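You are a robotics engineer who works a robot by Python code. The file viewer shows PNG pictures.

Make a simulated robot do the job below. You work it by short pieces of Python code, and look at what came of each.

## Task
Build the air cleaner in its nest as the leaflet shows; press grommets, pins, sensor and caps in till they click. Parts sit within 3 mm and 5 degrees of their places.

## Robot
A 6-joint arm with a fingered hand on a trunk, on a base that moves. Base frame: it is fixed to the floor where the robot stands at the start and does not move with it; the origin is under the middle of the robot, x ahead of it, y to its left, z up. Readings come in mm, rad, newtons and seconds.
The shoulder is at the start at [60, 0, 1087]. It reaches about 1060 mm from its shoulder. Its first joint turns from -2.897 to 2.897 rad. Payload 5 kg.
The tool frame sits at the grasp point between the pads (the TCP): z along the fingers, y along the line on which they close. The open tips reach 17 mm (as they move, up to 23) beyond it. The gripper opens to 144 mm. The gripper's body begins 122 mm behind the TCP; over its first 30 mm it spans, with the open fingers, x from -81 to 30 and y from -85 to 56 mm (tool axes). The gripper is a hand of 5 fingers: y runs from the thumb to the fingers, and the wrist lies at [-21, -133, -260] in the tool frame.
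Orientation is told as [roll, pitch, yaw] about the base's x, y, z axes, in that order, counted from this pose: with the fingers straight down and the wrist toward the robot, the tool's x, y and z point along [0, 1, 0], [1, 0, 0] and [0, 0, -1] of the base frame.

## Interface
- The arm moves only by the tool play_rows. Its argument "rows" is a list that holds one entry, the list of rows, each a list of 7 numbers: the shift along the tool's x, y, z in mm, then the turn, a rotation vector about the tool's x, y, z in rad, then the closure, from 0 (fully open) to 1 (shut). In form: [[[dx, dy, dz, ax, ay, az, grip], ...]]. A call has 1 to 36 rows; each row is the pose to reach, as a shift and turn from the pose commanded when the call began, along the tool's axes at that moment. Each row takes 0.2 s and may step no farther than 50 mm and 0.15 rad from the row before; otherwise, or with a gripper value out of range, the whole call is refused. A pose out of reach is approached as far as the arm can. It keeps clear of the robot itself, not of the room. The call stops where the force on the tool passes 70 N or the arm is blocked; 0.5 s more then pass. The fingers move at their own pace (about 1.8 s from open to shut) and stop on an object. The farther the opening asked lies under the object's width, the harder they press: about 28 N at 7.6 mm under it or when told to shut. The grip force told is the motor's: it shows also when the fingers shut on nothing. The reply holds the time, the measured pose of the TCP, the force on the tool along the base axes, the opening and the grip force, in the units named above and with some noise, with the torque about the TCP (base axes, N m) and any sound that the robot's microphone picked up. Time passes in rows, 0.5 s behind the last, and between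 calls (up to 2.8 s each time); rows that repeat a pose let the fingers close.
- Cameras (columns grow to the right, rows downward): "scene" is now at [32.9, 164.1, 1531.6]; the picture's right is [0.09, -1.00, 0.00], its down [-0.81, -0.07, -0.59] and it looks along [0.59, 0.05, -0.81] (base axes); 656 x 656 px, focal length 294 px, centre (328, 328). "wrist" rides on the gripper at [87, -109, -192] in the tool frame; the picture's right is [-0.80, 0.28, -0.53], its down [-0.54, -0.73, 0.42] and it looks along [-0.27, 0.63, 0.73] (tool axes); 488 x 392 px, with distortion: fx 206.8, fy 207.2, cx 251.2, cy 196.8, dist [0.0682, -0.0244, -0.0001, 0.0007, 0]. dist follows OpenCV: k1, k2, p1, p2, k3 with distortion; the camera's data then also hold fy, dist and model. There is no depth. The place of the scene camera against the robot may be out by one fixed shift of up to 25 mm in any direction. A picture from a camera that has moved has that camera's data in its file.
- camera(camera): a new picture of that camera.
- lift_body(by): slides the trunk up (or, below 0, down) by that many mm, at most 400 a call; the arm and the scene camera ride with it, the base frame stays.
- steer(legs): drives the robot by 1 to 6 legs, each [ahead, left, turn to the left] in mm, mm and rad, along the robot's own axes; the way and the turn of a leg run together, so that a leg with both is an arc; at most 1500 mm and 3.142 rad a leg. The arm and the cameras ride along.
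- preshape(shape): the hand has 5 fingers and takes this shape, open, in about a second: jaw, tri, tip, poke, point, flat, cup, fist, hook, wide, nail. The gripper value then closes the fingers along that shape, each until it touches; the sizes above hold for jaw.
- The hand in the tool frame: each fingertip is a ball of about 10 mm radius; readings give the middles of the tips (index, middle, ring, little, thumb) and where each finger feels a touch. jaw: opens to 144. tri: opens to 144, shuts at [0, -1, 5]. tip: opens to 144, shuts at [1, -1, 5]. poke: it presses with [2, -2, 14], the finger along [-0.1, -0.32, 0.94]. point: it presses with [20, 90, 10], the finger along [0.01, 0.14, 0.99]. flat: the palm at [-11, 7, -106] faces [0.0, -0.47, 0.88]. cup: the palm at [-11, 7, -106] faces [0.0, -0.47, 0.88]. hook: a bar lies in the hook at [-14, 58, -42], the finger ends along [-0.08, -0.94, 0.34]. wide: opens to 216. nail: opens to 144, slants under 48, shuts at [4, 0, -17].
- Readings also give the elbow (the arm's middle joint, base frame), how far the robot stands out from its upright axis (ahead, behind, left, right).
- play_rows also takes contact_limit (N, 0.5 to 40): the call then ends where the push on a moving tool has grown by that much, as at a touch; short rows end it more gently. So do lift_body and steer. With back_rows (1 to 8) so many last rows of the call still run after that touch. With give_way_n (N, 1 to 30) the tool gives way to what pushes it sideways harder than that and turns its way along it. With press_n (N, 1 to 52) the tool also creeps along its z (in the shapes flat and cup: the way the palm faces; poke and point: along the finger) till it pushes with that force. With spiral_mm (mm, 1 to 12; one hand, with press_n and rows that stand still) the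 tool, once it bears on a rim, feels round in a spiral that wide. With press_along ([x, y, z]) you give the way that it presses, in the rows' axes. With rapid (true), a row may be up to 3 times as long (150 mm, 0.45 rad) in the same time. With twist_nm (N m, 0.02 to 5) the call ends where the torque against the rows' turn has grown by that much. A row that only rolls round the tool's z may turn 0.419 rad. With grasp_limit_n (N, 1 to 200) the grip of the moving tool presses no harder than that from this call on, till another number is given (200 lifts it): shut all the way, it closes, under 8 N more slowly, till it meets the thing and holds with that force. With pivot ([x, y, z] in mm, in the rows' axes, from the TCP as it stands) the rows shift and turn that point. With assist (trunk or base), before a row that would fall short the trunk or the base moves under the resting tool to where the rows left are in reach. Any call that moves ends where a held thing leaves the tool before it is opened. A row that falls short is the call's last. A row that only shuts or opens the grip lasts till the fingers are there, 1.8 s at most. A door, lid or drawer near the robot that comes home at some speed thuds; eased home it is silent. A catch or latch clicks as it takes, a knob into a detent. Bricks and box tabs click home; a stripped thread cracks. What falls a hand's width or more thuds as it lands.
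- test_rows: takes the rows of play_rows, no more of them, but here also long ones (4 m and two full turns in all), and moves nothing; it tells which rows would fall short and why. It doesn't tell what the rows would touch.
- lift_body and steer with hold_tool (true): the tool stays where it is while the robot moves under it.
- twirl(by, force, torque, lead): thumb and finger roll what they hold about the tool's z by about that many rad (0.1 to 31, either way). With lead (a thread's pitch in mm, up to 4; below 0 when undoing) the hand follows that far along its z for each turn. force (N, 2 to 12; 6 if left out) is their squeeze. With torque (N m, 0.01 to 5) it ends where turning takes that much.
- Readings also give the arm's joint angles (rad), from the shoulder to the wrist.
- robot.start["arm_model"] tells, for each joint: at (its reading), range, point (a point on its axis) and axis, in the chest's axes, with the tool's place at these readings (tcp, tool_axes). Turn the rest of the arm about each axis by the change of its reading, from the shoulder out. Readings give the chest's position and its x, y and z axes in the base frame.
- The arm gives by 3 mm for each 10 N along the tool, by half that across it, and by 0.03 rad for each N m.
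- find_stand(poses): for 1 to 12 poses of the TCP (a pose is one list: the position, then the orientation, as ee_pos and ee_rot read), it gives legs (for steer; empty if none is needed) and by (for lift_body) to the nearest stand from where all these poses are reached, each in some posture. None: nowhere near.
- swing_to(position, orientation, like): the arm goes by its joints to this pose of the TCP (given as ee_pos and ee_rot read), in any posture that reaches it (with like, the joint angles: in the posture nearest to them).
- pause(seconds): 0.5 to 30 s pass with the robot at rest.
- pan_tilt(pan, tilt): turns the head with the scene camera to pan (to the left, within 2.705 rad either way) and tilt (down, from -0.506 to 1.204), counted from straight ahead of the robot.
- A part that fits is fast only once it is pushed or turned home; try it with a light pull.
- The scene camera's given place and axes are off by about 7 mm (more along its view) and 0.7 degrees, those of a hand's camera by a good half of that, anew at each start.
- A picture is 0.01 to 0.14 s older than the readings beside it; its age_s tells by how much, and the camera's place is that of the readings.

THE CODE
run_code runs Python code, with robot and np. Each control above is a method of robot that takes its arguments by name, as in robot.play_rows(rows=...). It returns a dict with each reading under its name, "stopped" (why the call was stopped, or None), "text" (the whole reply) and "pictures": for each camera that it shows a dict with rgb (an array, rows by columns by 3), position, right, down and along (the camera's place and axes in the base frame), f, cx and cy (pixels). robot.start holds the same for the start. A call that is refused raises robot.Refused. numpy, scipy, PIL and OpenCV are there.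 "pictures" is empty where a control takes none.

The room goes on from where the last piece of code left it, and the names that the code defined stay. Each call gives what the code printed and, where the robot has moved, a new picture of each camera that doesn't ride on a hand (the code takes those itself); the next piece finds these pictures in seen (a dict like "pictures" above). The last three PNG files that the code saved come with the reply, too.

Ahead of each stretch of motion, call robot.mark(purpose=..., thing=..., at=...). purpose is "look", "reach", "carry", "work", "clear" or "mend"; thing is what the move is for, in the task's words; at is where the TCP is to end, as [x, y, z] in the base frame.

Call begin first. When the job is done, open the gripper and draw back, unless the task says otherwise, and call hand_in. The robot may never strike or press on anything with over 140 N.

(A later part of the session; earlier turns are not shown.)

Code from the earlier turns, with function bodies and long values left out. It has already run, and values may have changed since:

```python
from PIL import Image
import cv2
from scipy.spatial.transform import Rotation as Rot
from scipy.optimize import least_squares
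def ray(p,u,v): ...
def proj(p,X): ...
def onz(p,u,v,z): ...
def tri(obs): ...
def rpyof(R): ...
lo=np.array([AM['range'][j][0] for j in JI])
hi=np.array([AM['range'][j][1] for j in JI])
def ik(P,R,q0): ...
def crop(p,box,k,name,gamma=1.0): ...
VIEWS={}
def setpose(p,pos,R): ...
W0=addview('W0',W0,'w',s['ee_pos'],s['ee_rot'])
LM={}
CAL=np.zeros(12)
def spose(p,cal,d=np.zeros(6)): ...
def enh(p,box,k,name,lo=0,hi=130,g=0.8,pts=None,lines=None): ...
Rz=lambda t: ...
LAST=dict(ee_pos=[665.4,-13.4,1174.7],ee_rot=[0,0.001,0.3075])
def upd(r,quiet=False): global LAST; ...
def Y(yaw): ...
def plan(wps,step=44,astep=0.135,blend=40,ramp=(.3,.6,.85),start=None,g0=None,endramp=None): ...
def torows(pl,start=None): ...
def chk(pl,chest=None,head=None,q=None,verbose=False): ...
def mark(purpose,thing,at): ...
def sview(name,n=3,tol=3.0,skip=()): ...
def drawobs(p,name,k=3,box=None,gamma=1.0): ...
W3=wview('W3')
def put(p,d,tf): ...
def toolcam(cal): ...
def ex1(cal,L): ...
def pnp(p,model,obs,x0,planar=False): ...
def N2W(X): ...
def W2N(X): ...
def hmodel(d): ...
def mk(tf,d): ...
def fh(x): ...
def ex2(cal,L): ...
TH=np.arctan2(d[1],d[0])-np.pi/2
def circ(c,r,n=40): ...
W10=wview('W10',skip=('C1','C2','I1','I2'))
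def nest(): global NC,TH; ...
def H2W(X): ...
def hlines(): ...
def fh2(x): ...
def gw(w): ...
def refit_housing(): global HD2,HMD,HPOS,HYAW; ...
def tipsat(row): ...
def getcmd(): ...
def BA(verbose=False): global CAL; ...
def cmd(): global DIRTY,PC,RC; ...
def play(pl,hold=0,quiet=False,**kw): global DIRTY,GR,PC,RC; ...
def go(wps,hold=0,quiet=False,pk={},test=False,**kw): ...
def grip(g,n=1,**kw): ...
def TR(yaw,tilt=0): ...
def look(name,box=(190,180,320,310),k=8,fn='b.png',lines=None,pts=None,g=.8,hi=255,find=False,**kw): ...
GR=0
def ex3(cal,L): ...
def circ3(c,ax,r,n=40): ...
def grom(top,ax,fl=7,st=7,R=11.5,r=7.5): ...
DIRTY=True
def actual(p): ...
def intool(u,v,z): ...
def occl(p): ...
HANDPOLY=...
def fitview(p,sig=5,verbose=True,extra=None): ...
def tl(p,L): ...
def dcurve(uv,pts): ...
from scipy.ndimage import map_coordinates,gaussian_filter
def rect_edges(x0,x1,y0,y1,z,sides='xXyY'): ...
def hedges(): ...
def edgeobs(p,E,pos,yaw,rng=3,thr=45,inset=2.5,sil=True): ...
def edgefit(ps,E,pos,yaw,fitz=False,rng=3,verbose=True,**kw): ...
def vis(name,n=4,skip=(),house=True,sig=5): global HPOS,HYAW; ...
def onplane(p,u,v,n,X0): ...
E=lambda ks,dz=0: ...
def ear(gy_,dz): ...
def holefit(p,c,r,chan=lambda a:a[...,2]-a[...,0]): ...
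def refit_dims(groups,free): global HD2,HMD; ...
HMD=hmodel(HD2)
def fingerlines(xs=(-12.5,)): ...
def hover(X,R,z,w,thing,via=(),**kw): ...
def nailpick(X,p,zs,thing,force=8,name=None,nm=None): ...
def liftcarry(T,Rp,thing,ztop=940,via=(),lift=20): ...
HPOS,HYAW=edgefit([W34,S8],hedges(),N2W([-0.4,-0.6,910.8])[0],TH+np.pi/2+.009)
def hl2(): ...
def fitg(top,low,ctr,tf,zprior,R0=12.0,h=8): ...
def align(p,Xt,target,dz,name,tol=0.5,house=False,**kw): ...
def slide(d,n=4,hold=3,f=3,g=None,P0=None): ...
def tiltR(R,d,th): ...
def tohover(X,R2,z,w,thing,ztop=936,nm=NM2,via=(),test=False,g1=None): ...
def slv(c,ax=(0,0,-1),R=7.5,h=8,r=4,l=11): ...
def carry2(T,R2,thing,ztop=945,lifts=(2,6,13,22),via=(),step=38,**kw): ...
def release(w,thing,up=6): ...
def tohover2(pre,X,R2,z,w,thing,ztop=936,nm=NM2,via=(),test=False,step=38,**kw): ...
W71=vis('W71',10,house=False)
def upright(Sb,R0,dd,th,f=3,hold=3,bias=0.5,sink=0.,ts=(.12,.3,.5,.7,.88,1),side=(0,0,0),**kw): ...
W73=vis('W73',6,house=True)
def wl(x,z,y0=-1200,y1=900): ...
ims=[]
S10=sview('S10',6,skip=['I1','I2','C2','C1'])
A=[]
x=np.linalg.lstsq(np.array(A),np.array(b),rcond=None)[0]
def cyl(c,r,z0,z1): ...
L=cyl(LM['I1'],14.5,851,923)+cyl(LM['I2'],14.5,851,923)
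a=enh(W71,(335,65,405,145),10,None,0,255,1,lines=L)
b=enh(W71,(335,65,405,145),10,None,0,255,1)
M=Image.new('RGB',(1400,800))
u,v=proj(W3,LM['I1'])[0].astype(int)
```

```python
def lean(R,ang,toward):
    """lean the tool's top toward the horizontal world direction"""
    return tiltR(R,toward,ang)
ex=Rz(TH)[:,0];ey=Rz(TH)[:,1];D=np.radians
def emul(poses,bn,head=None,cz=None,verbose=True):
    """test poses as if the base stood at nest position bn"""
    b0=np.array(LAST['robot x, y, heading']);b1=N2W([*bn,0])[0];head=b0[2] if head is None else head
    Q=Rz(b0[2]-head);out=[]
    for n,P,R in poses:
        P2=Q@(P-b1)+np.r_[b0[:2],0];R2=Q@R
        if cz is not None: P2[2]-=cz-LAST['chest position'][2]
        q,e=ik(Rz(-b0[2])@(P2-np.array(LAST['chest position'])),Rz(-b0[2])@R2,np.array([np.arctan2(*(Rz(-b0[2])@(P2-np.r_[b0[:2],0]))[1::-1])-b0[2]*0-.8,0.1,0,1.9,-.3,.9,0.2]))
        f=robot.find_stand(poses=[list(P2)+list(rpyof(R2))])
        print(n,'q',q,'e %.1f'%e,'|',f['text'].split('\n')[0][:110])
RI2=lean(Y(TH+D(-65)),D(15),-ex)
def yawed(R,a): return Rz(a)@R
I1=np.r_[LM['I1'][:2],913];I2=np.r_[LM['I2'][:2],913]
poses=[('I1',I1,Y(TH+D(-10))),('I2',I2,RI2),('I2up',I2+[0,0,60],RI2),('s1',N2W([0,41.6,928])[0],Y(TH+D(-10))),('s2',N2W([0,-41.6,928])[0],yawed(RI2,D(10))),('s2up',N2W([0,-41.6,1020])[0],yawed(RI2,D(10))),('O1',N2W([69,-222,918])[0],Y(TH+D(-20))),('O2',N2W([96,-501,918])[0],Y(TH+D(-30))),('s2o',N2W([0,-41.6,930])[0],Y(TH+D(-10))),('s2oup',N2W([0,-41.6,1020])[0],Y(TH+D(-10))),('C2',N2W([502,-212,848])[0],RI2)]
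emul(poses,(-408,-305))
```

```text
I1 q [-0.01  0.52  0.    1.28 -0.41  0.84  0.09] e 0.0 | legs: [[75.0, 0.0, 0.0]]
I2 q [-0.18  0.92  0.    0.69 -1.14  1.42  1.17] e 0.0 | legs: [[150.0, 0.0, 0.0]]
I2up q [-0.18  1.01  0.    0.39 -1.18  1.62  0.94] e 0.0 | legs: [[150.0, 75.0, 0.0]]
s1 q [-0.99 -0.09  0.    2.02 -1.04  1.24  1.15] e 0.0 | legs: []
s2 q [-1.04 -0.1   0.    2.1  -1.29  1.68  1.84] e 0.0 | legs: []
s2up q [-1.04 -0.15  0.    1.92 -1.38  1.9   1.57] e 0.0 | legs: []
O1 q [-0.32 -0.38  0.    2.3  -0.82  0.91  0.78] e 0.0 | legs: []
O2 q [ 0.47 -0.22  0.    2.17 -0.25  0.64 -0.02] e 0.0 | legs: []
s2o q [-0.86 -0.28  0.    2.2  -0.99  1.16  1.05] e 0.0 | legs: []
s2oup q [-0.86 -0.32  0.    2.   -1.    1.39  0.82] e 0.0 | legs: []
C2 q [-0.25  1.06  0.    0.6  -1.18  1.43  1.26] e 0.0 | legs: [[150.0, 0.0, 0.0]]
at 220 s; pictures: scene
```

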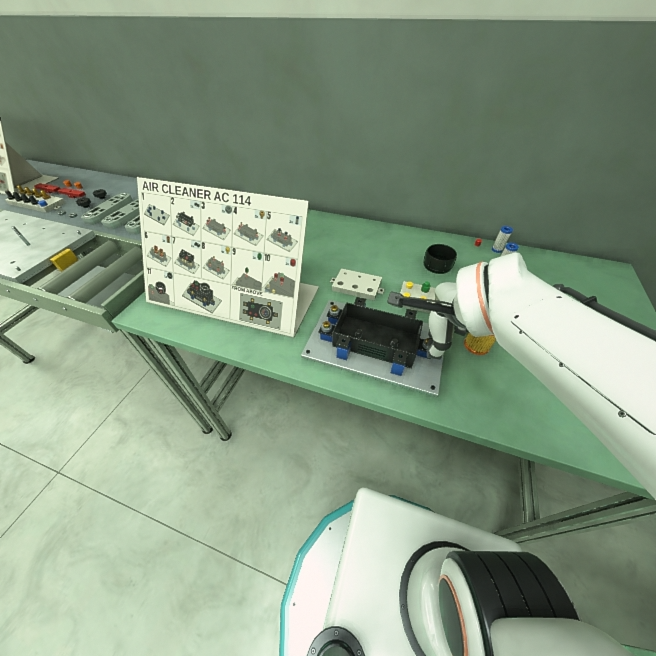

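```python
def emul(poses,bn,head=None,cz=None,lead=True):
    b0=np.array(LAST['robot x, y, heading']);b1=N2W([*bn,0])[0];head=b0[2] if head is None else head
    Q=Rz(b0[2]-head);pl=[]
    for n,P,R in poses:
        P2=Q@(P-b1)+np.r_[b0[:2],0];R2=Q@R
        if cz is not None: P2[2]-=cz-LAST['chest position'][2]
        P0,R0=cmd()
        t=robot.test_rows(rows=[torows([(P0+[30,0,60],R0,GR),(P2,R2,GR)],(P0,R0))])['text']
        print(n,'|',t.split('\n')[0][:260])
emul(poses,(-408,-305))
print(lo,hi)
```

```text
I1 | every row is in reach
I2 | every row is in reach
I2up | every row is in reach
s1 | every row is in reach
s2 | every row is in reach
s2up | every row is in reach
O1 | every row is in reach
O2 | every row is in reach
s2o | every row is in reach
s2oup | every row is in reach
C2 | every row is in reach
[-2.86 -1.47  0.03 -2.86 -2.86 -3.  ] [2.86 2.06 2.57 2.86 2.86 3.  ]
at 220 s; pictures: scene
```

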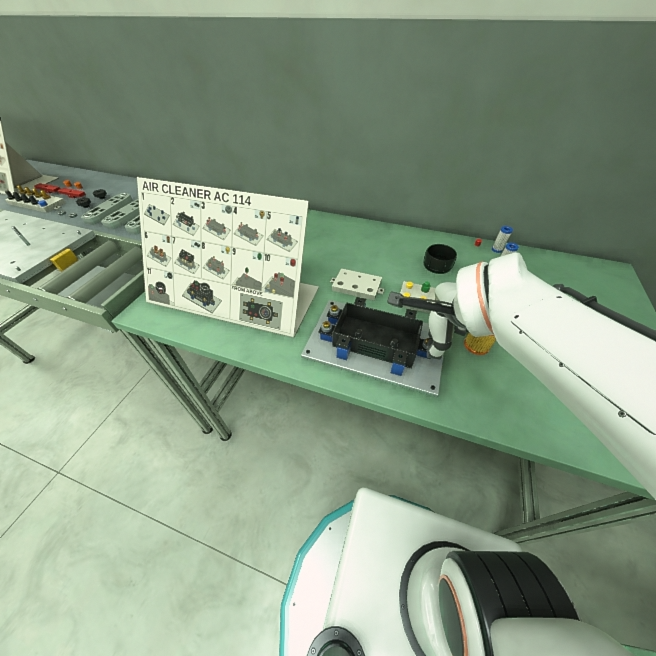

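```python
pre=release(23,'sleeve');play(pre,quiet=True)
P,R=cmd();RI1=Y(TH+D(-10));T=N2W([130,-190,1005])[0]
mark('reach','inner filter',T)
go([(P+[8,0,55],R,gw(50)),(T,RI1,0.)],pk=dict(blend=45,ramp=(.4,.7)),quiet=True)
def steer_to(bn,head=None,**kw):
    global DIRTY
    b0=np.array(LAST['robot x, y, heading']);b1=N2W([*bn,0])[0];d=Rz(-b0[2])@(b1-np.r_[b0[:2],0])
    r=robot.steer(legs=[[float(d[0]),float(d[1]),0. if head is None else float(head-b0[2])]],**kw);DIRTY=True;upd(r);print(r['robot x, y, heading'],W2N([*r['robot x, y, heading'][:2],0]));return r
steer_to((-404,-305))
r=robot.preshape(shape='tri');upd(r);GR=0.;DIRTY=True
W74=vis('W74',5,house=False)
crop(W74,(0,0,488,392),2.2,'b.png')
```

```text
t 225.5 pos [738.7, 169.3, 1006.0] rot [-0.003, 0.003, 0.119] F [1.1, -0.2, 0.5] T [0.0, 0.02, 0.04] w 137.4 gf 0.0 q [-0.089, -0.147, 0.0, 1.883, -0.478, 0.929, 0.141] chest z 940.7  
[184.4, -40.9, 0.303] [-410.29 -303.72    0.  ]
t 226.8 pos [738.8, 169.2, 1006.0] rot [-0.002, 0.003, 0.119] F [-0.1, 0.6, -0.4] T [0.02, -0.01, 0.01] w 139.1 gf 0.1 q [-0.089, -0.147, 0.0, 1.883, -0.478, 0.929, 0.141] chest z 940.7  
W74 ['NFR', 'H2R', 'P2', 'P3', 'P4'] d [ 1.07  0.72 -1.11] [ 0.35 -0.4   0.93] rms 0.16 bad [] actual-cmd [ 0.89  0.72 -0.78]
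at 227 s; pictures: scene, b.png
```

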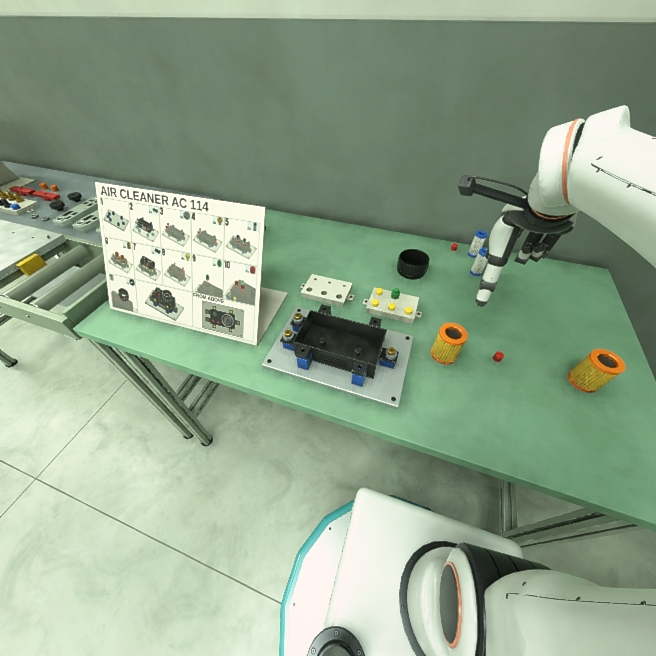

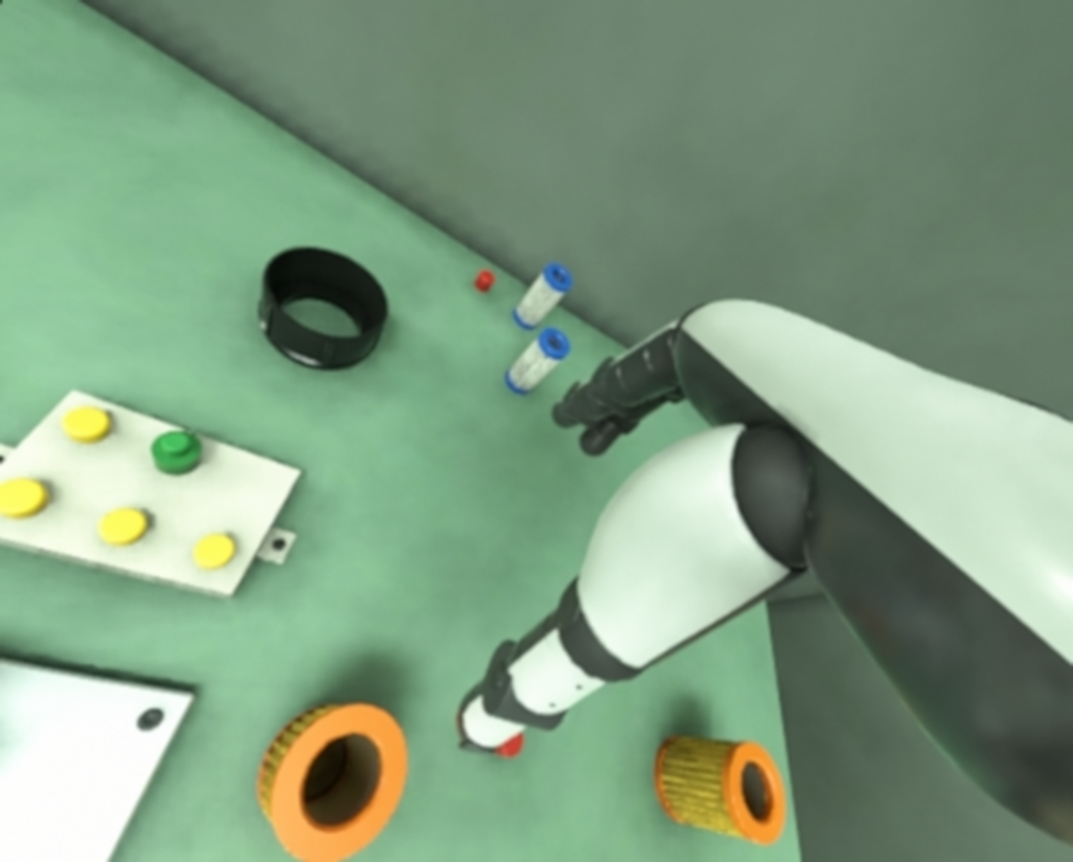

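```python
S11=sview('S11',6,skip=['I1','I2','C2','C1']);fitS=None
def fits(p):
    ks=[n for n in p['obs'] if n in LM];X=np.array([LM[n] for n in ks]);U=np.array([p['obs'][n] for n in ks]);p0,R0=spose(p,CAL)
    def f(d):
        setpose(p,p0+d[:3],Rot.from_rotvec(d[3:]).as_matrix()@R0);return np.r_[d/np.r_[[1.5]*3,[.002]*3],((proj(p,X)-U)/.25).ravel()]
    o=least_squares(f,np.zeros(6),loss='soft_l1',x_scale=[1,1,1,.003,.003,.003]);e=f(o.x)[6:]*.25;print(ks,o.x,'rms',np.sqrt(np.mean(e**2)))
fits(S11)
def silfit(ps,c,r,z0,z1,chan,free=(0,1,2,4),rng=2.5,verbose=True,mask=None):
    """fit an upright cylinder's outline; chan(rgb) is high inside"""
    from scipy.spatial import ConvexHull
    x=np.array([c[0],c[1],r,z0,z1],float)
    def model(x): return np.r_[circ([x[0],x[1],x[3]],x[2],48)[:-1],circ([x[0],x[1],x[4]],x[2],48)[:-1]]
    for it in range(3):
        O=[]
        for p in ps:
            U=proj(p,model(x));h=ConvexHull(U).vertices;g=gaussian_filter(chan(p['rgb'].astype(float)),.5)
            for i,j in zip(h,np.roll(h,-1)):
                d=U[j]-U[i];L=np.linalg.norm(d);n=np.array([d[1],-d[0]])/L
                for t in (np.arange(max(1,int(L/2)))+.5)/max(1,int(L/2)):
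                    q=U[i]+t*d
                    if not(4<q[0]<g.shape[1]-5 and 4<q[1]<g.shape[0]-5): continue
                    if mask is not None and not mask(p,q): continue
                    s=np.arange(-rng,rng+.01,.1);pr=map_coordinates(g,[q[1]+s*n[1],q[0]+s*n[0]],order=1);w=-np.gradient(pr)
                    if w.max()<.5: continue
                    w=np.clip(w-w.max()*.4,0,None);O.append((p,i,j,t,q+n*(w*s).sum()/w.sum(),n))
        def f(y):
            xx=x.copy();xx[list(free)]=y;Us={id(p):proj(p,model(xx)) for p in ps}
            return np.array([((Us[id(p)][i]*(1-t)+Us[id(p)][j]*t)-q)@n for p,i,j,t,q,n in O])/.3
        o=least_squares(f,x[list(free)],loss='cauchy');x[list(free)]=o.x
    if verbose: print('cyl',x,'nest',W2N([x[0],x[1],0])[:2],'n',len(O),'med %.2f'%(np.median(np.abs(o.fun))*.3))
    return x
orange=lambda a:a[...,0]-a[...,1]*.75-a[...,2]*.25
blue=lambda a:a[...,2]-a[...,1]*.8
o1=onz(W74,341/2.2,781/2.2,927);o2=onz(W74,757/2.2,792/2.2,927);print(o1,o2)
CO1=silfit([W74,S11,W10],o1,27.5,851.5,927,orange);CO2=silfit([W74,S11,W10],o2,27.5,851.5,927,orange)
CI1=silfit([W74,W71,W3],LM['I1'],15.5,851.5,924,blue);CI2=silfit([W74,W71,W73],LM['I2'],15.5,851.5,924,blue)
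L=sum([cyl(c,c[2],c[3],c[4]) for c in (CO1,CO2,CI1,CI2)],[])+[circ([*c[:2],c[4]],16.5) for c in (CO1,CO2)]
enh(W74,(100,100,370,392),4,'a.png',0,255,1,lines=L)
enh(S11,(390,220,640,400),5,'b.png',0,255,1,lines=L)
```

```text
S11 ['NFL', 'NFR', 'NNL', 'NNR', 'H1L', 'H1R', 'H2L', 'H2R', 'P1', 'P2', 'P3', 'P4']
['NFL', 'NFR', 'NNL', 'NNR', 'H1L', 'H1R', 'H2L', 'H2R', 'P1', 'P2', 'P3', 'P4'] [ 0.29  0.45 -0.44  0.    0.   -0.  ] rms 0.11204991263346703
[621.97 177.31 927.  ] [726.94 -83.34 927.  ]
cyl [623.38 176.63  27.96 851.5  926.06] nest [  72.67 -221.43] n 221 med 0.24
cyl [728.56 -86.36  27.69 851.5  925.96] nest [  97.88 -503.54] n 235 med 0.28
cyl [955.83 212.52  15.78 851.5  924.51] nest [ 401.42 -282.53] n 231 med 0.28
cyl [1037.61  250.09   15.17  851.5   925.62] nest [ 490.55 -270.03] n 218 med 0.15
at 227 s; pictures: a.png, b.png
```

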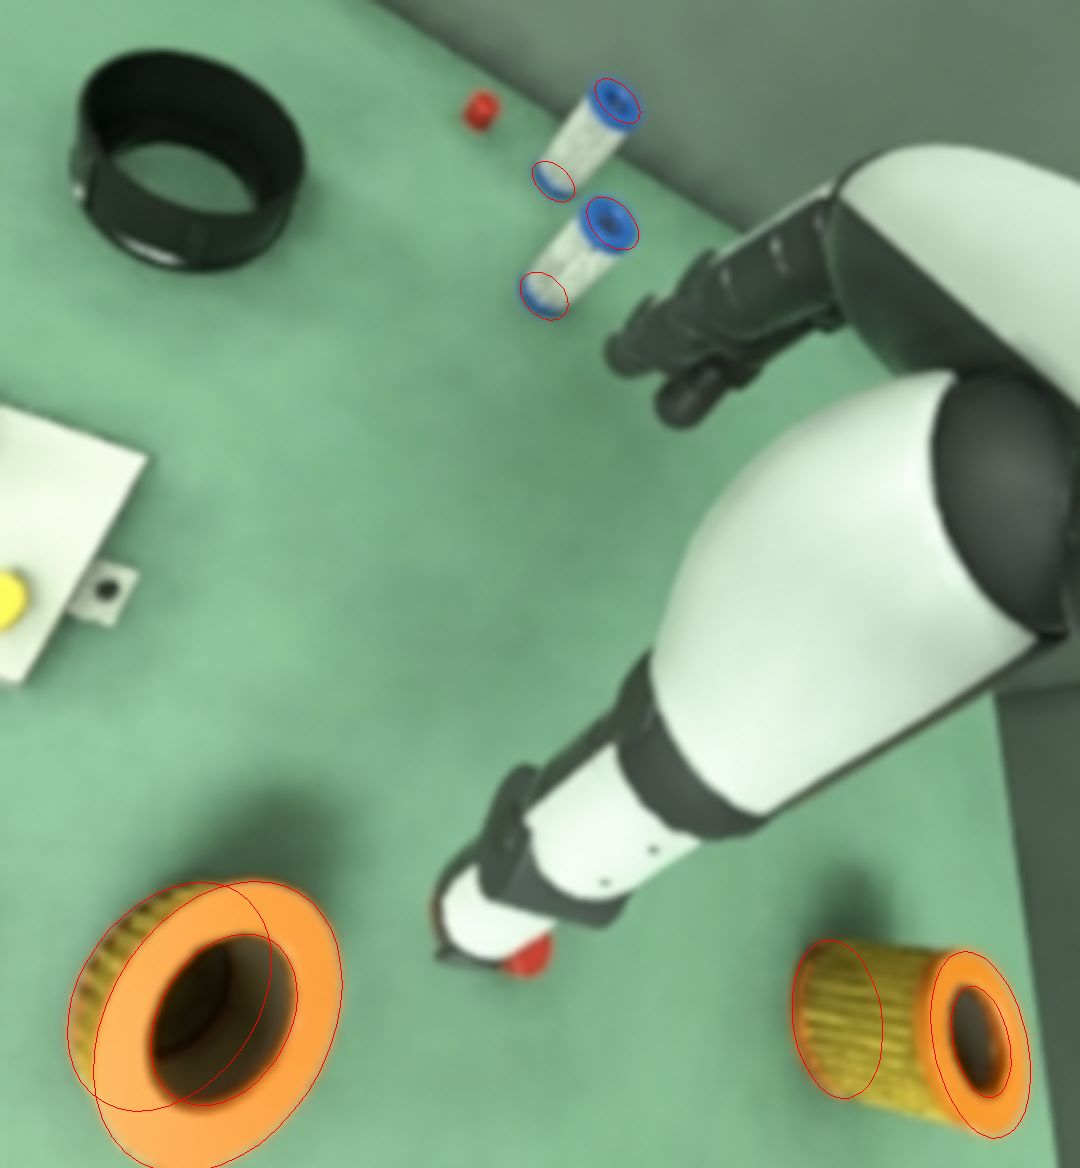

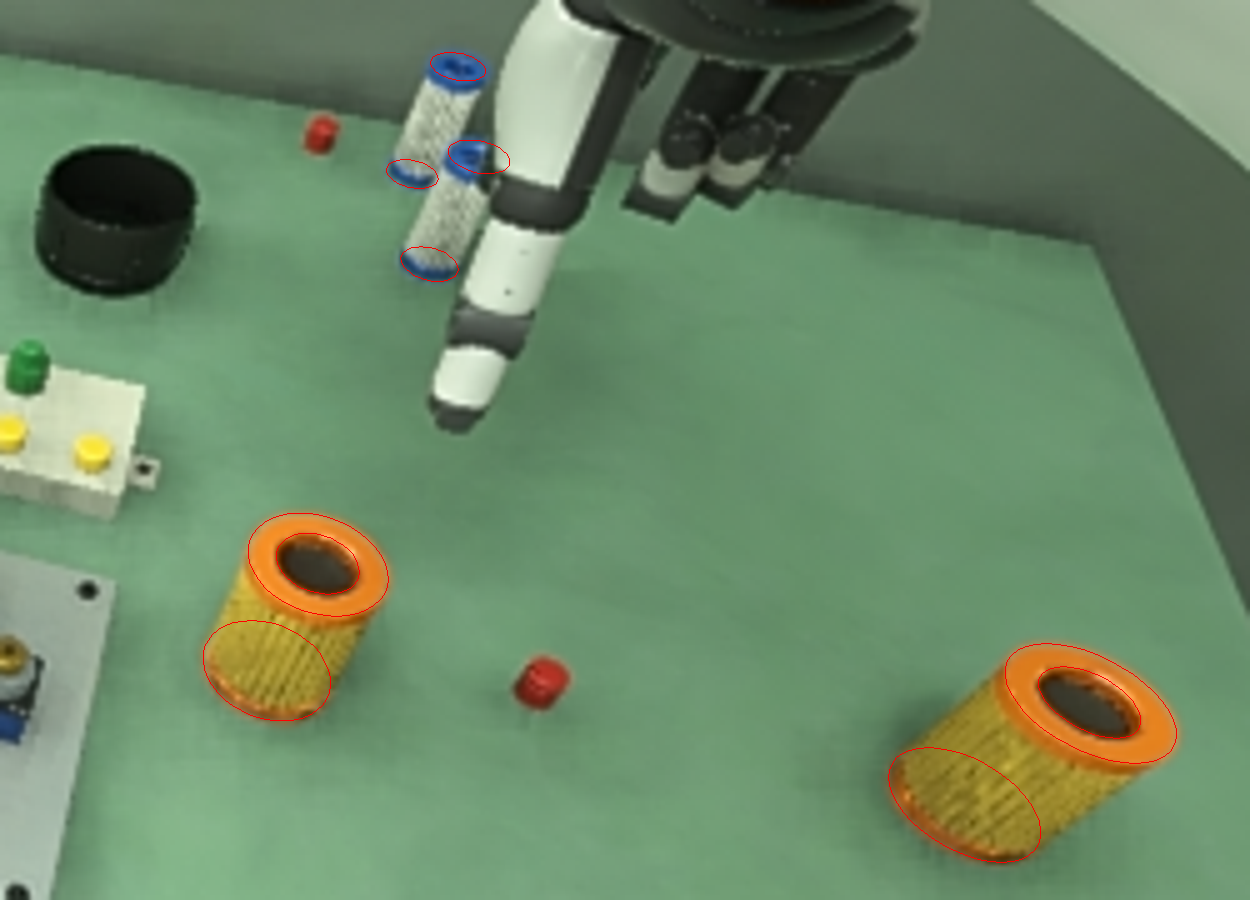

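```python
FT=np.array([-0.2,0.5,0]);T=np.r_[(np.r_[CI1[:2],0]-RI1@FT)[:2],948]
mark('reach','inner filter',T-[0,0,31])
go([(T+[0,0,40],RI1,gw(50)),(T,None,None)],hold=1,pk=dict(blend=35,endramp=(.15,.4,.7)))
W75=vis('W75',5,house=False);Pa,Ra=actual(W75)
c=silfit([W75],CI1,15.5,851.5,924.5,blue,free=(0,1),mask=lambda p,q:cv2.pointPolygonTest(HANDPOLY,(float(q[0]),float(q[1])),True)<30)
print(Ra.T@(np.r_[CI1[:2],924.5]-Pa),Ra.T@(np.r_[c[:2],924.5]-Pa))
enh(W75,(170,150,330,310),6,'a.png',0,255,1,lines=cyl(CI1,15.5,851.5,924.5)+cyl(CI2,15.5,851.5,924.5))
```

```text
t 229.9 pos [955.2, 213.7, 946.7] rot [-0.002, 0.003, 0.119] F [-1.0, 0.5, 0.0] T [0.02, 0.03, 0.01] w 48.8 gf 0.0 q [-0.021, 0.497, 0.0, 1.225, -0.421, 0.925, 0.047] chest z 939.7  
  >> ["joints allow a turn about the tool's z of: [1.047, -1.222]"]
   err [-0.11  1.04 -1.3 ] [-2.34  2.74  2.23] tips [11.1, 35.3, 5.8] [0.1, -37.6, 5.0]
W75 [] d [0. 0. 0.] [0. 0. 0.] rms 0.00 bad [] actual-cmd [-0.11  1.04 -1.3 ]
cyl [956.04 212.64  15.5  851.5  924.5 ] nest [ 401.66 -282.47] n 74 med 0.21
[-1.21  0.56 22.2 ] [-1.11  0.79 22.2 ]
at 230 s; pictures: scene, a.png
```

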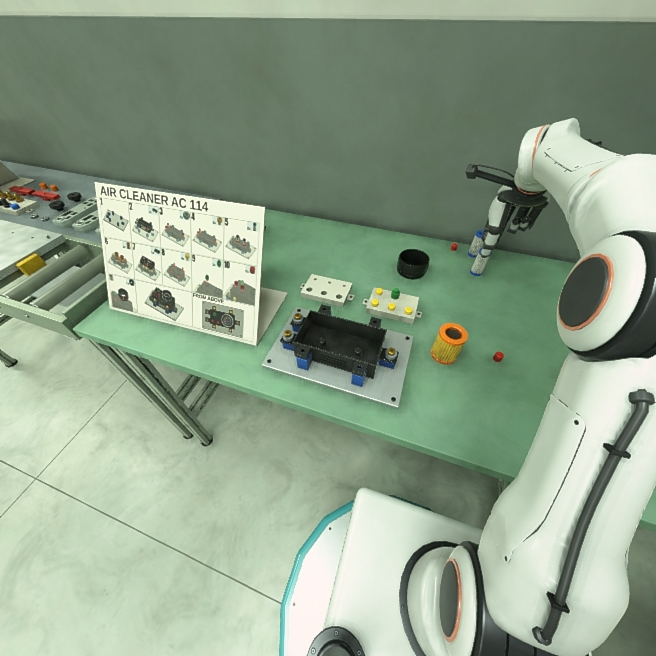

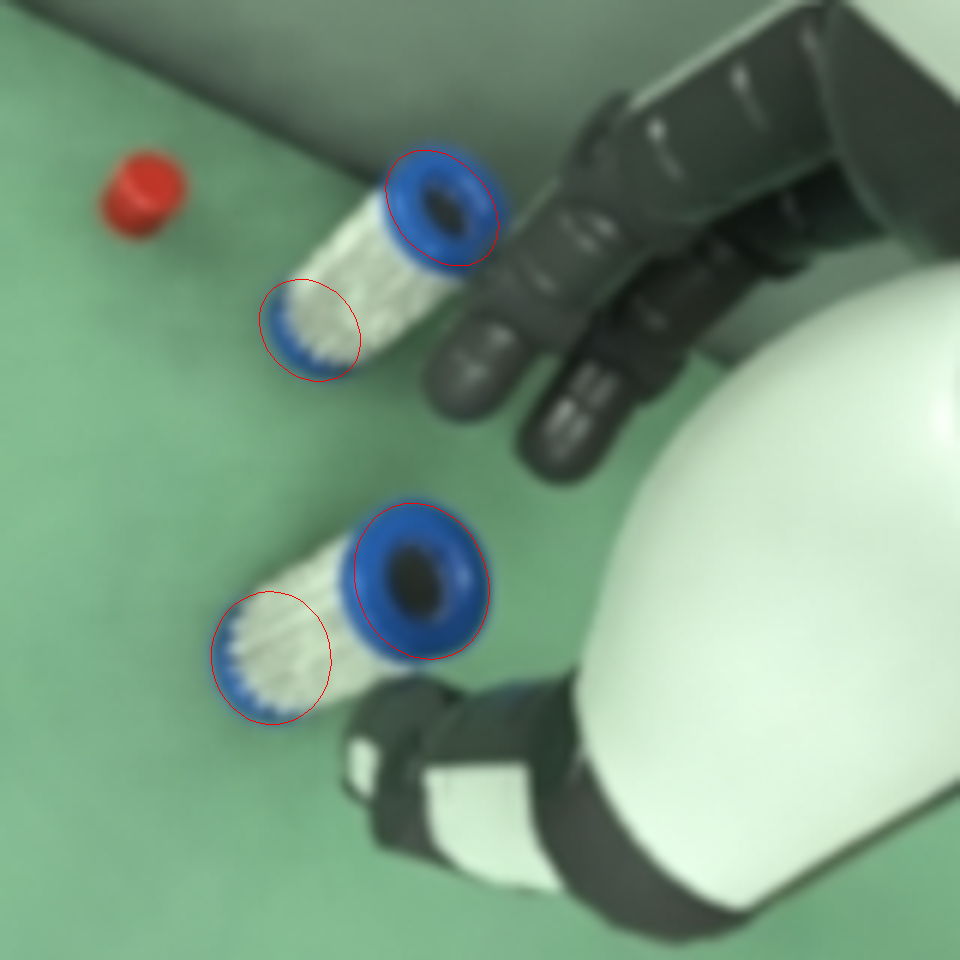

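```python
P,R=cmd();T=P+R@[-0.7,0.2,0];T[2]=918
mark('reach','inner filter',T)
pl=plan([(T,None,gw(44))],start=(P,R),step=12,ramp=(.5,),endramp=(.4,))
play(pl,quiet=True,contact_limit=6)
assert not LAST['stopped'],LAST['stopped']
grip(1.0,n=3,grasp_limit_n=14)
W76=vis('W76',5,house=False);Pa,Ra=actual(W76);print(LAST['fingertips'])
CI2=silfit([W74,W71,W75,W76],CI2,15.5,851.5,924.5,blue,free=(0,1),mask=lambda p,q:cv2.pointPolygonTest(HANDPOLY,(float(q[0]),float(q[1])),True)<10)
enh(W76,(190,180,310,300),8,'a.png',0,255,1,lines=cyl(c,15.5,851.5,924.5)+cyl(CI2,15.5,851.5,924.5))
```

```text
t 233.3 pos [956.2, 211.8, 917.9] rot [-0.002, 0.003, 0.119] F [0.6, -0.4, 0.7] T [0.01, 0.02, -0.01] w 18.2 gf 9.8 q [-0.019, 0.506, 0.0, 1.281, -0.41, 0.85, 0.082] chest z 939.7  
  >> ['mean force: [0.01, -0.14, 0.45]', 'touch: [[8.5, 11.9, 6.1], [-8.8, 13.1, 5.6], -, -, [0.1, -15.2, 4.6]]', "joints allow a turn about the tool's z of: [1.222, -1.222]"]
   err [ 0.61 -0.19 -0.1 ] [-2.34  2.74  2.23] tips [13.5, 18.6, 6.3] [-1.1, -24.0, 5.3]
W76 [] d [0. 0. 0.] [0. 0. 0.] rms 0.00 bad [] actual-cmd [ 0.61 -0.19 -0.1 ]
[[13.5, 18.6, 6.3], [-12.1, 20.2, 5.3], [-34.9, -10.2, -87.9], [-51.3, -10.5, -94.8], [-1.1, -24.0, 5.3]]
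cyl [1039.57  249.18   15.5   851.5   924.5 ] nest [ 492.16 -271.47] n 296 med 0.44
at 233 s; pictures: scene, a.png
```

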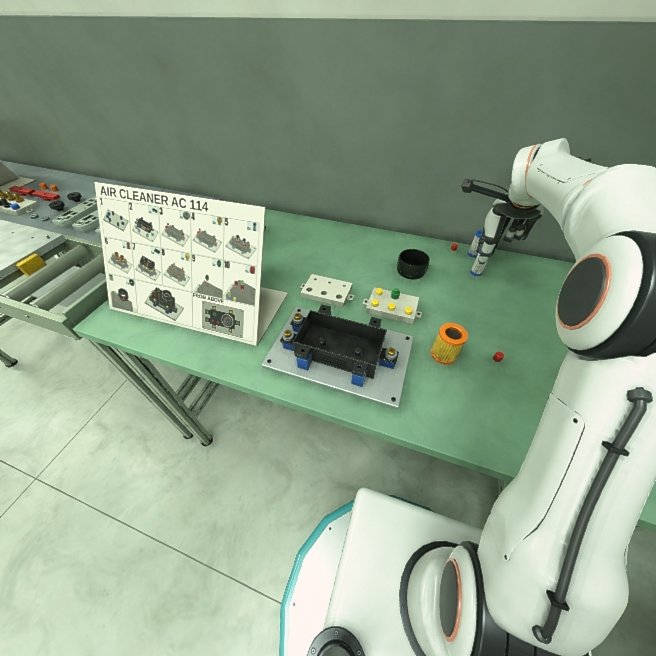

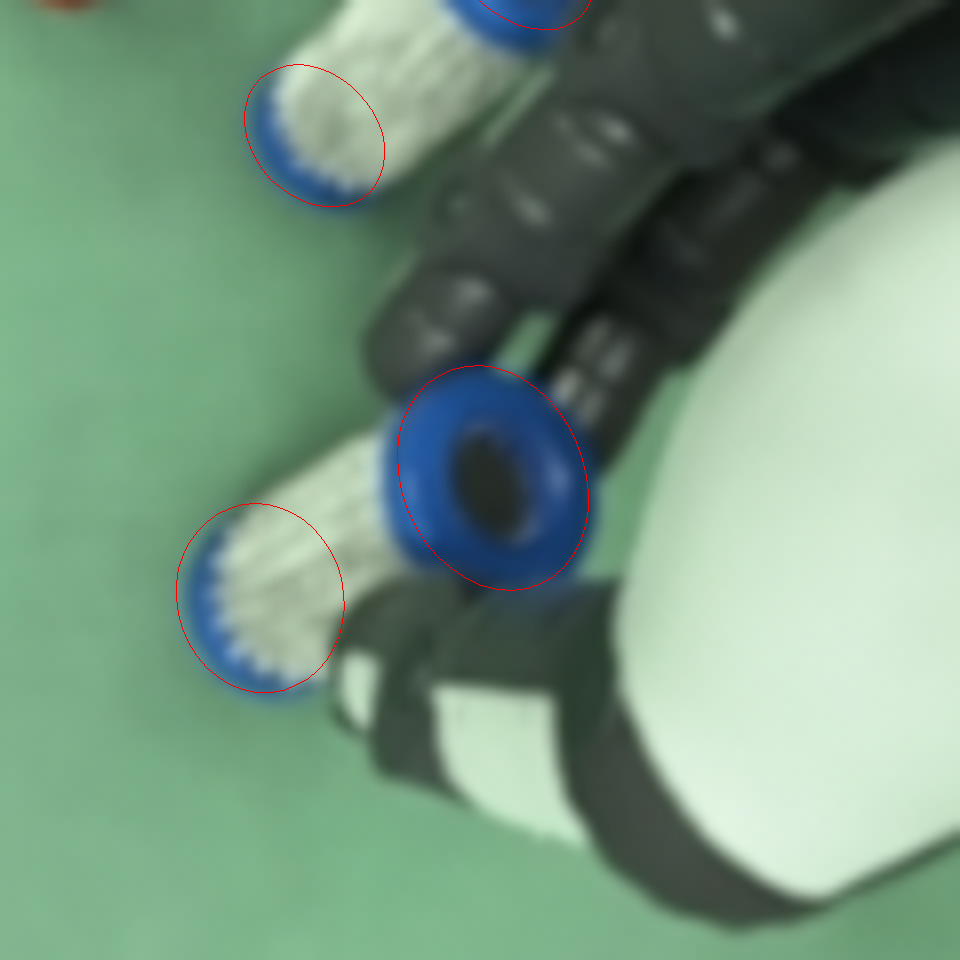

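```python
s1=H2W(HMD['s1'])[0];print(s1,W2N(s1))
Fb=np.array([-0.3,-0.8,66.4]);T=s1+[0,0,7]-RI1@Fb
def carry3(T,R2,thing,ztop,lifts=(3,10),via=(),step=44,blend=45,endramp=(.1,.25,.45,.7),**kw):
    P,R=cmd();mark('carry',thing,T)
    pl=[(P+[0,0,z],R,GR) for z in lifts]
    pl+=plan([(np.r_[P[:2],ztop],R)]+list(via)+[(np.r_[T[:2],ztop+3],R2),(T,None)],start=pl[-1][:2],blend=blend,step=step,ramp=(.35,.6,.85),endramp=endramp)
    chk(pl)
    if kw.pop('test',False): return pl
    return play(pl,hold=1,**kw)
pl=carry3(T,RI1,'inner filter',1008,test=True)
for P,R,g in pl[-10:]: print(W2N(P+R@Fb))
play(pl,hold=1)
W77=vis('W77',6,house=False);Pa,Ra=actual(W77)
enh(W77,(160,180,310,300),7,'a.png',0,150,.8,lines=[circ(s1,7),circ(s1-[0,0,11],7)]+tl(W77,[circ(Fb,15.5)]))
crop(W77,(0,0,488,392),2.2,'b.png')
```

```text
[478.31 408.93 877.33] [  0.43  42.75 877.33]
n 20 maxerr 0.0 q end [-1.01 -0.1   0.    1.97 -1.04  1.3   1.09] min|q5| 0.85 max q3 1.97 min q3 1.16 maxstep 0.13
[ 185.09 -107.77  943.21]
[151.14 -80.1  943.47]
[117.19 -52.42 943.72]
[ 83.24 -24.75 943.98]
[ 49.29   2.93 944.23]
[ 15.6   30.39 940.96]
[  0.71  42.53 919.36]
[  0.43  42.75 899.66]
[  0.43  42.75 888.71]
[  0.43  42.75 884.33]
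t 237.7 pos [477.9, 410.6, 951.2] rot [-0.003, 0.002, 0.119] F [1.0, 0.0, -0.3] T [0.03, 0.02, 0.0] w 20.5 gf 13.9 q [-1.0, -0.098, 0.0, 1.969, -1.038, 1.304, 1.086] chest z 939.4  
  >> ['touch: [[9.2, 12.4, 5.2], [-9.4, 12.4, 5.9], -, -, [0.3, -15.1, 4.9]]', "joints allow a turn about the tool's z of: [1.92, -2.967]"]
   err [-1.17  1.27  0.47] [-3.21  1.63  2.23] tips [13.5, 18.6, 6.3] [1.3, -23.6, 4.0]
W77 ['NFL', 'NNL', 'NNR', 'H1L', 'H1R'] d [ 0.46 -0.18 -0.19] [-0.31  0.64 -0.07] rms 0.06 bad [] actual-cmd [-0.71  1.09  0.28]
at 238 s; pictures: scene, a.png, b.png
```

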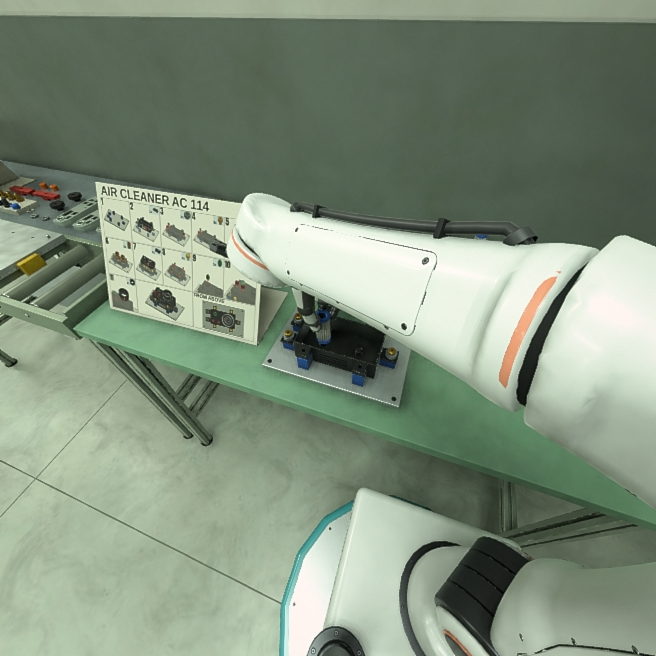

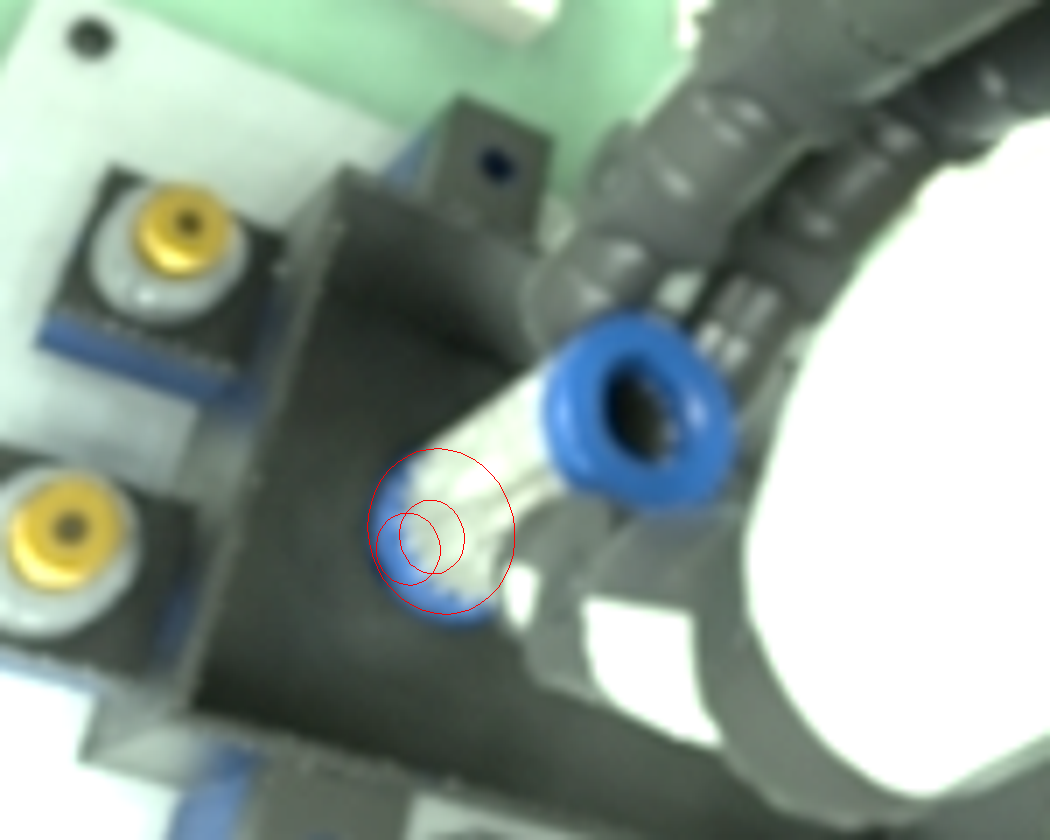

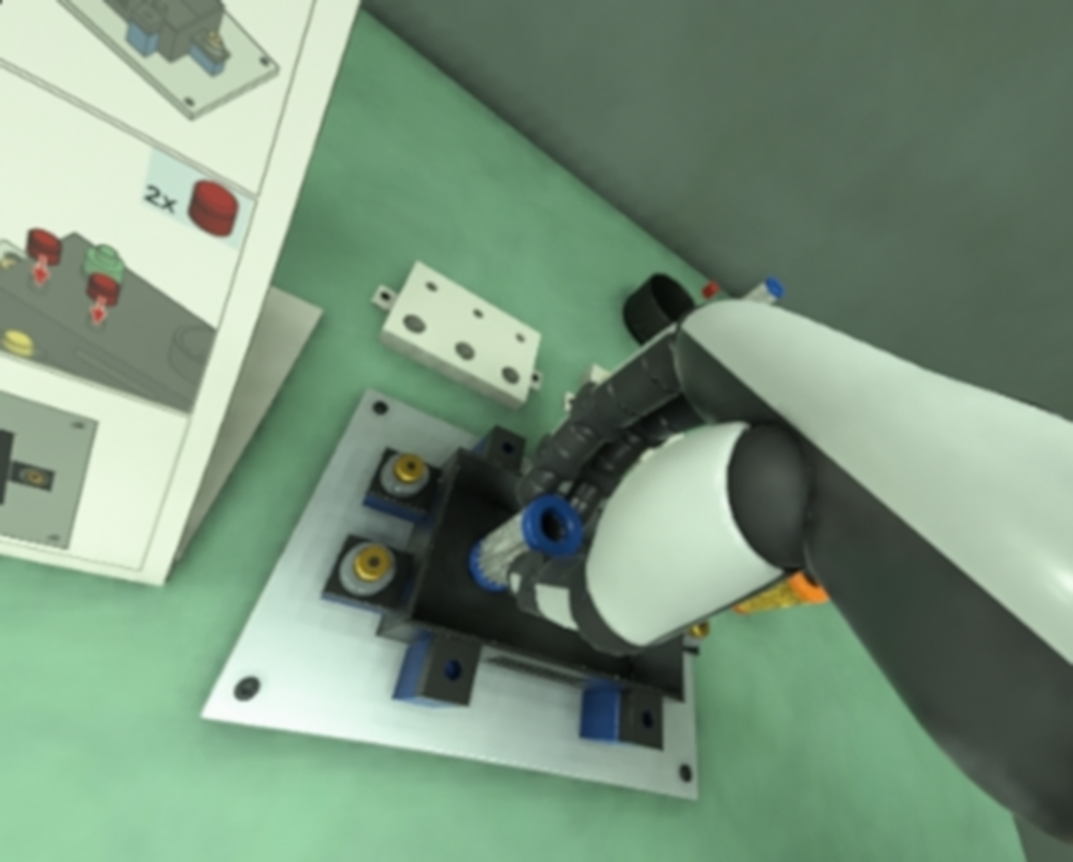

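```python
from scipy.spatial import ConvexHull
def genfit(ps,model,x0,chan,prior=None,rng=2.5,mask=None,minw=.5,its=3):
    x=np.array(x0,float)
    for it in range(its):
        O=[]
        for p in ps:
            U=proj(p,model(x));h=ConvexHull(U).vertices;g=gaussian_filter(chan(p['rgb'].astype(float)),.5)
            for i,j in zip(h,np.roll(h,-1)):
                d=U[j]-U[i];L=np.linalg.norm(d);n=np.array([d[1],-d[0]])/L
                if L>8 and prior is not None and prior.get('endsonly'): continue
                for t in (np.arange(max(1,int(L/2)))+.5)/max(1,int(L/2)):
                    q=U[i]+t*d
                    if not(4<q[0]<g.shape[1]-5 and 4<q[1]<g.shape[0]-5): continue
                    if mask is not None and not mask(p,q): continue
                    s=np.arange(-rng,rng+.01,.1);pr=map_coordinates(g,[q[1]+s*n[1],q[0]+s*n[0]],order=1);w=-np.gradient(pr)
                    if w.max()<minw: continue
                    w=np.clip(w-w.max()*.4,0,None);O.append((p,i,j,t,q+n*(w*s).sum()/w.sum(),n))
        def f(y):
            Us={id(p):proj(p,model(y)) for p in ps}
            return np.r_[np.array([((Us[id(p)][i]*(1-t)+Us[id(p)][j]*t)-q)@n for p,i,j,t,q,n in O])/.3,(y-np.array(x0))/np.array(prior['sd']) if prior else []]
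        o=least_squares(f,x,loss='cauchy');x=o.x
    print('fit',x,'n',len(O),'med %.2f'%(np.median(np.abs(o.fun))*.3));return x
def handcyl(p,top,bot,r,chan,**kw):
    q=dict(toolcam(CAL));q['rgb']=p['rgb']
    def model(x):
        a=np.r_[x[:2],top[2]];b=np.r_[x[2:4],bot[2]];ax=b-a+[1e-3,0,0];return np.r_[circ3(a,ax,x[4],48)[:-1],circ3(b,ax,x[4],48)[:-1]]
    x=genfit([q],model,[*top[:2],*bot[:2],r],chan,prior=dict(sd=[5,5,5,5,.3],endsonly=True),**kw)
    return np.r_[x[:2],top[2]],np.r_[x[2:4],bot[2]],x[4]
blue2=lambda a:a[...,2]-a[...,1]*.6-a[...,0]*.4
t0,b0_,r0=handcyl(W76,np.array([0,-.8,-6.6]),Fb,15.7,blue2)
t1,b1_,r1=handcyl(W77,np.array([0,-.8,-6.6]),Fb,15.7,blue2)
hp,hy=edgefit([W77],hedges(),HPOS,HYAW)
S12=sview('S12',6,skip=['I1','I2','C2','C1']);
print(edgefit([S11],hedges(),HPOS,HYAW))
print('spigot in tool',Ra.T@(H2W(HMD['s1'])[0]-Pa),Ra.T@(hp+Rz(hy)@HMD['s1']-Pa))
L=[circ(H2W(HMD[k])[0]+[0,0,16],7.5) for k in ('gL','gR')]+hl2()[3:]+tl(W77,[circ3(t1,b1_-t1,r1),circ3(b1_,b1_-t1,r1)])
enh(W77,(140,180,330,350),6,'a.png',0,150,.8,lines=L)
```

```text
fit [-0.25  0.08 -0.9   0.04 15.72] n 48 med 0.11
fit [ 0.15  0.86 -2.18 -0.76 16.13] n 48 med 0.11
edgefit n [33] nest [ -0.32   0.76 910.81] yaw -2.7 bias 0.01 med 0.08 sd [0.31 0.28 0.02]
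S12 ['NFL', 'NFR', 'NNL', 'NNR', 'H1L', 'H2R']
edgefit n [114] nest [ -0.55   0.65 910.8 ] yaw -1.7 bias -0.06 med 0.15 sd [0.25 0.22 0.02]
(array([489.47, 368.32, 910.8 ]), np.float64(1.8604219588311612))
spigot in tool [-1.19 -0.11 73.69] [-1.7  -0.67 73.69]
at 238 s; pictures: a.png
```

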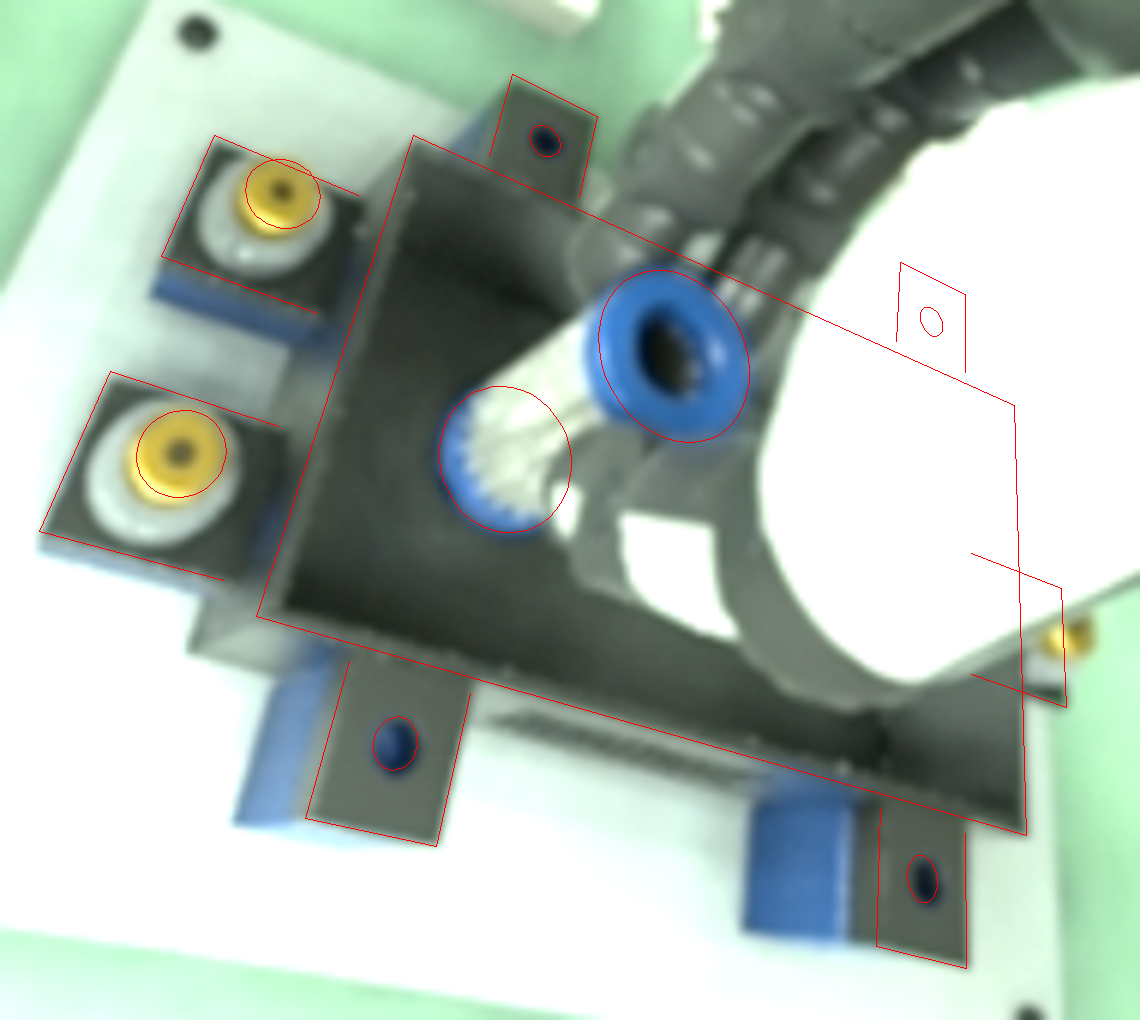

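```python
HPOS,HYAW=hp,hy
P,R=cmd();T=P+R@[0.3,0,0]-[0,0,19.5];mark('carry','inner filter',T)
pl=[(P+R@[0.3,0,0]-[0,0,z],R,GR) for z in (3,6,9,12,15,17.5,19.5)]
play(pl,hold=1,contact_limit=4)
W78=vis('W78',4,house=False);Pa,Ra=actual(W78);print(Pa+Ra@b1_)
enh(W78,(160,180,310,300),7,'a.png',0,150,.8)
```

```text
t 239.9 pos [478.1, 409.1, 933.0] rot [-0.001, 0.002, 0.119] F [-0.6, 0.8, 0.1] T [0.04, -0.01, -0.01] w 20.6 gf 14.5 q [-1.002, -0.089, 0.0, 2.004, -1.038, 1.26, 1.133] chest z 939.3 STOP stopped in row 8: the force on the tool changed by as much as was asked; the commanded pose now lies on the row's line, as far along as the tool got
  >> ['touch: [[9.6, 12.0, 5.9], [-8.8, 13.2, 4.0], -, -, [-0.2, -14.7, 4.2]]', "joints allow a turn about the tool's z of: [2.967, -0.873]", "stopped in row 8: the force on the tool changed by as much as was asked; the commanded pose now lies on the row's line, as far along as the tool got"]
   err [-0.94 -0.52  1.77] [-1.23  1.87  2.23] tips [12.8, 18.3, 5.2] [0.1, -23.8, 4.3]
W78 ['NFL', 'NNL', 'NNR', 'H1L', 'H1R'] d [-0.21  1.02  0.82] [ 0.02  0.45 -0.12] rms 0.08 bad [] actual-cmd [-1.14  1.31  0.86]
[477.24 407.79 867.43]
at 240 s; pictures: scene, a.png
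```

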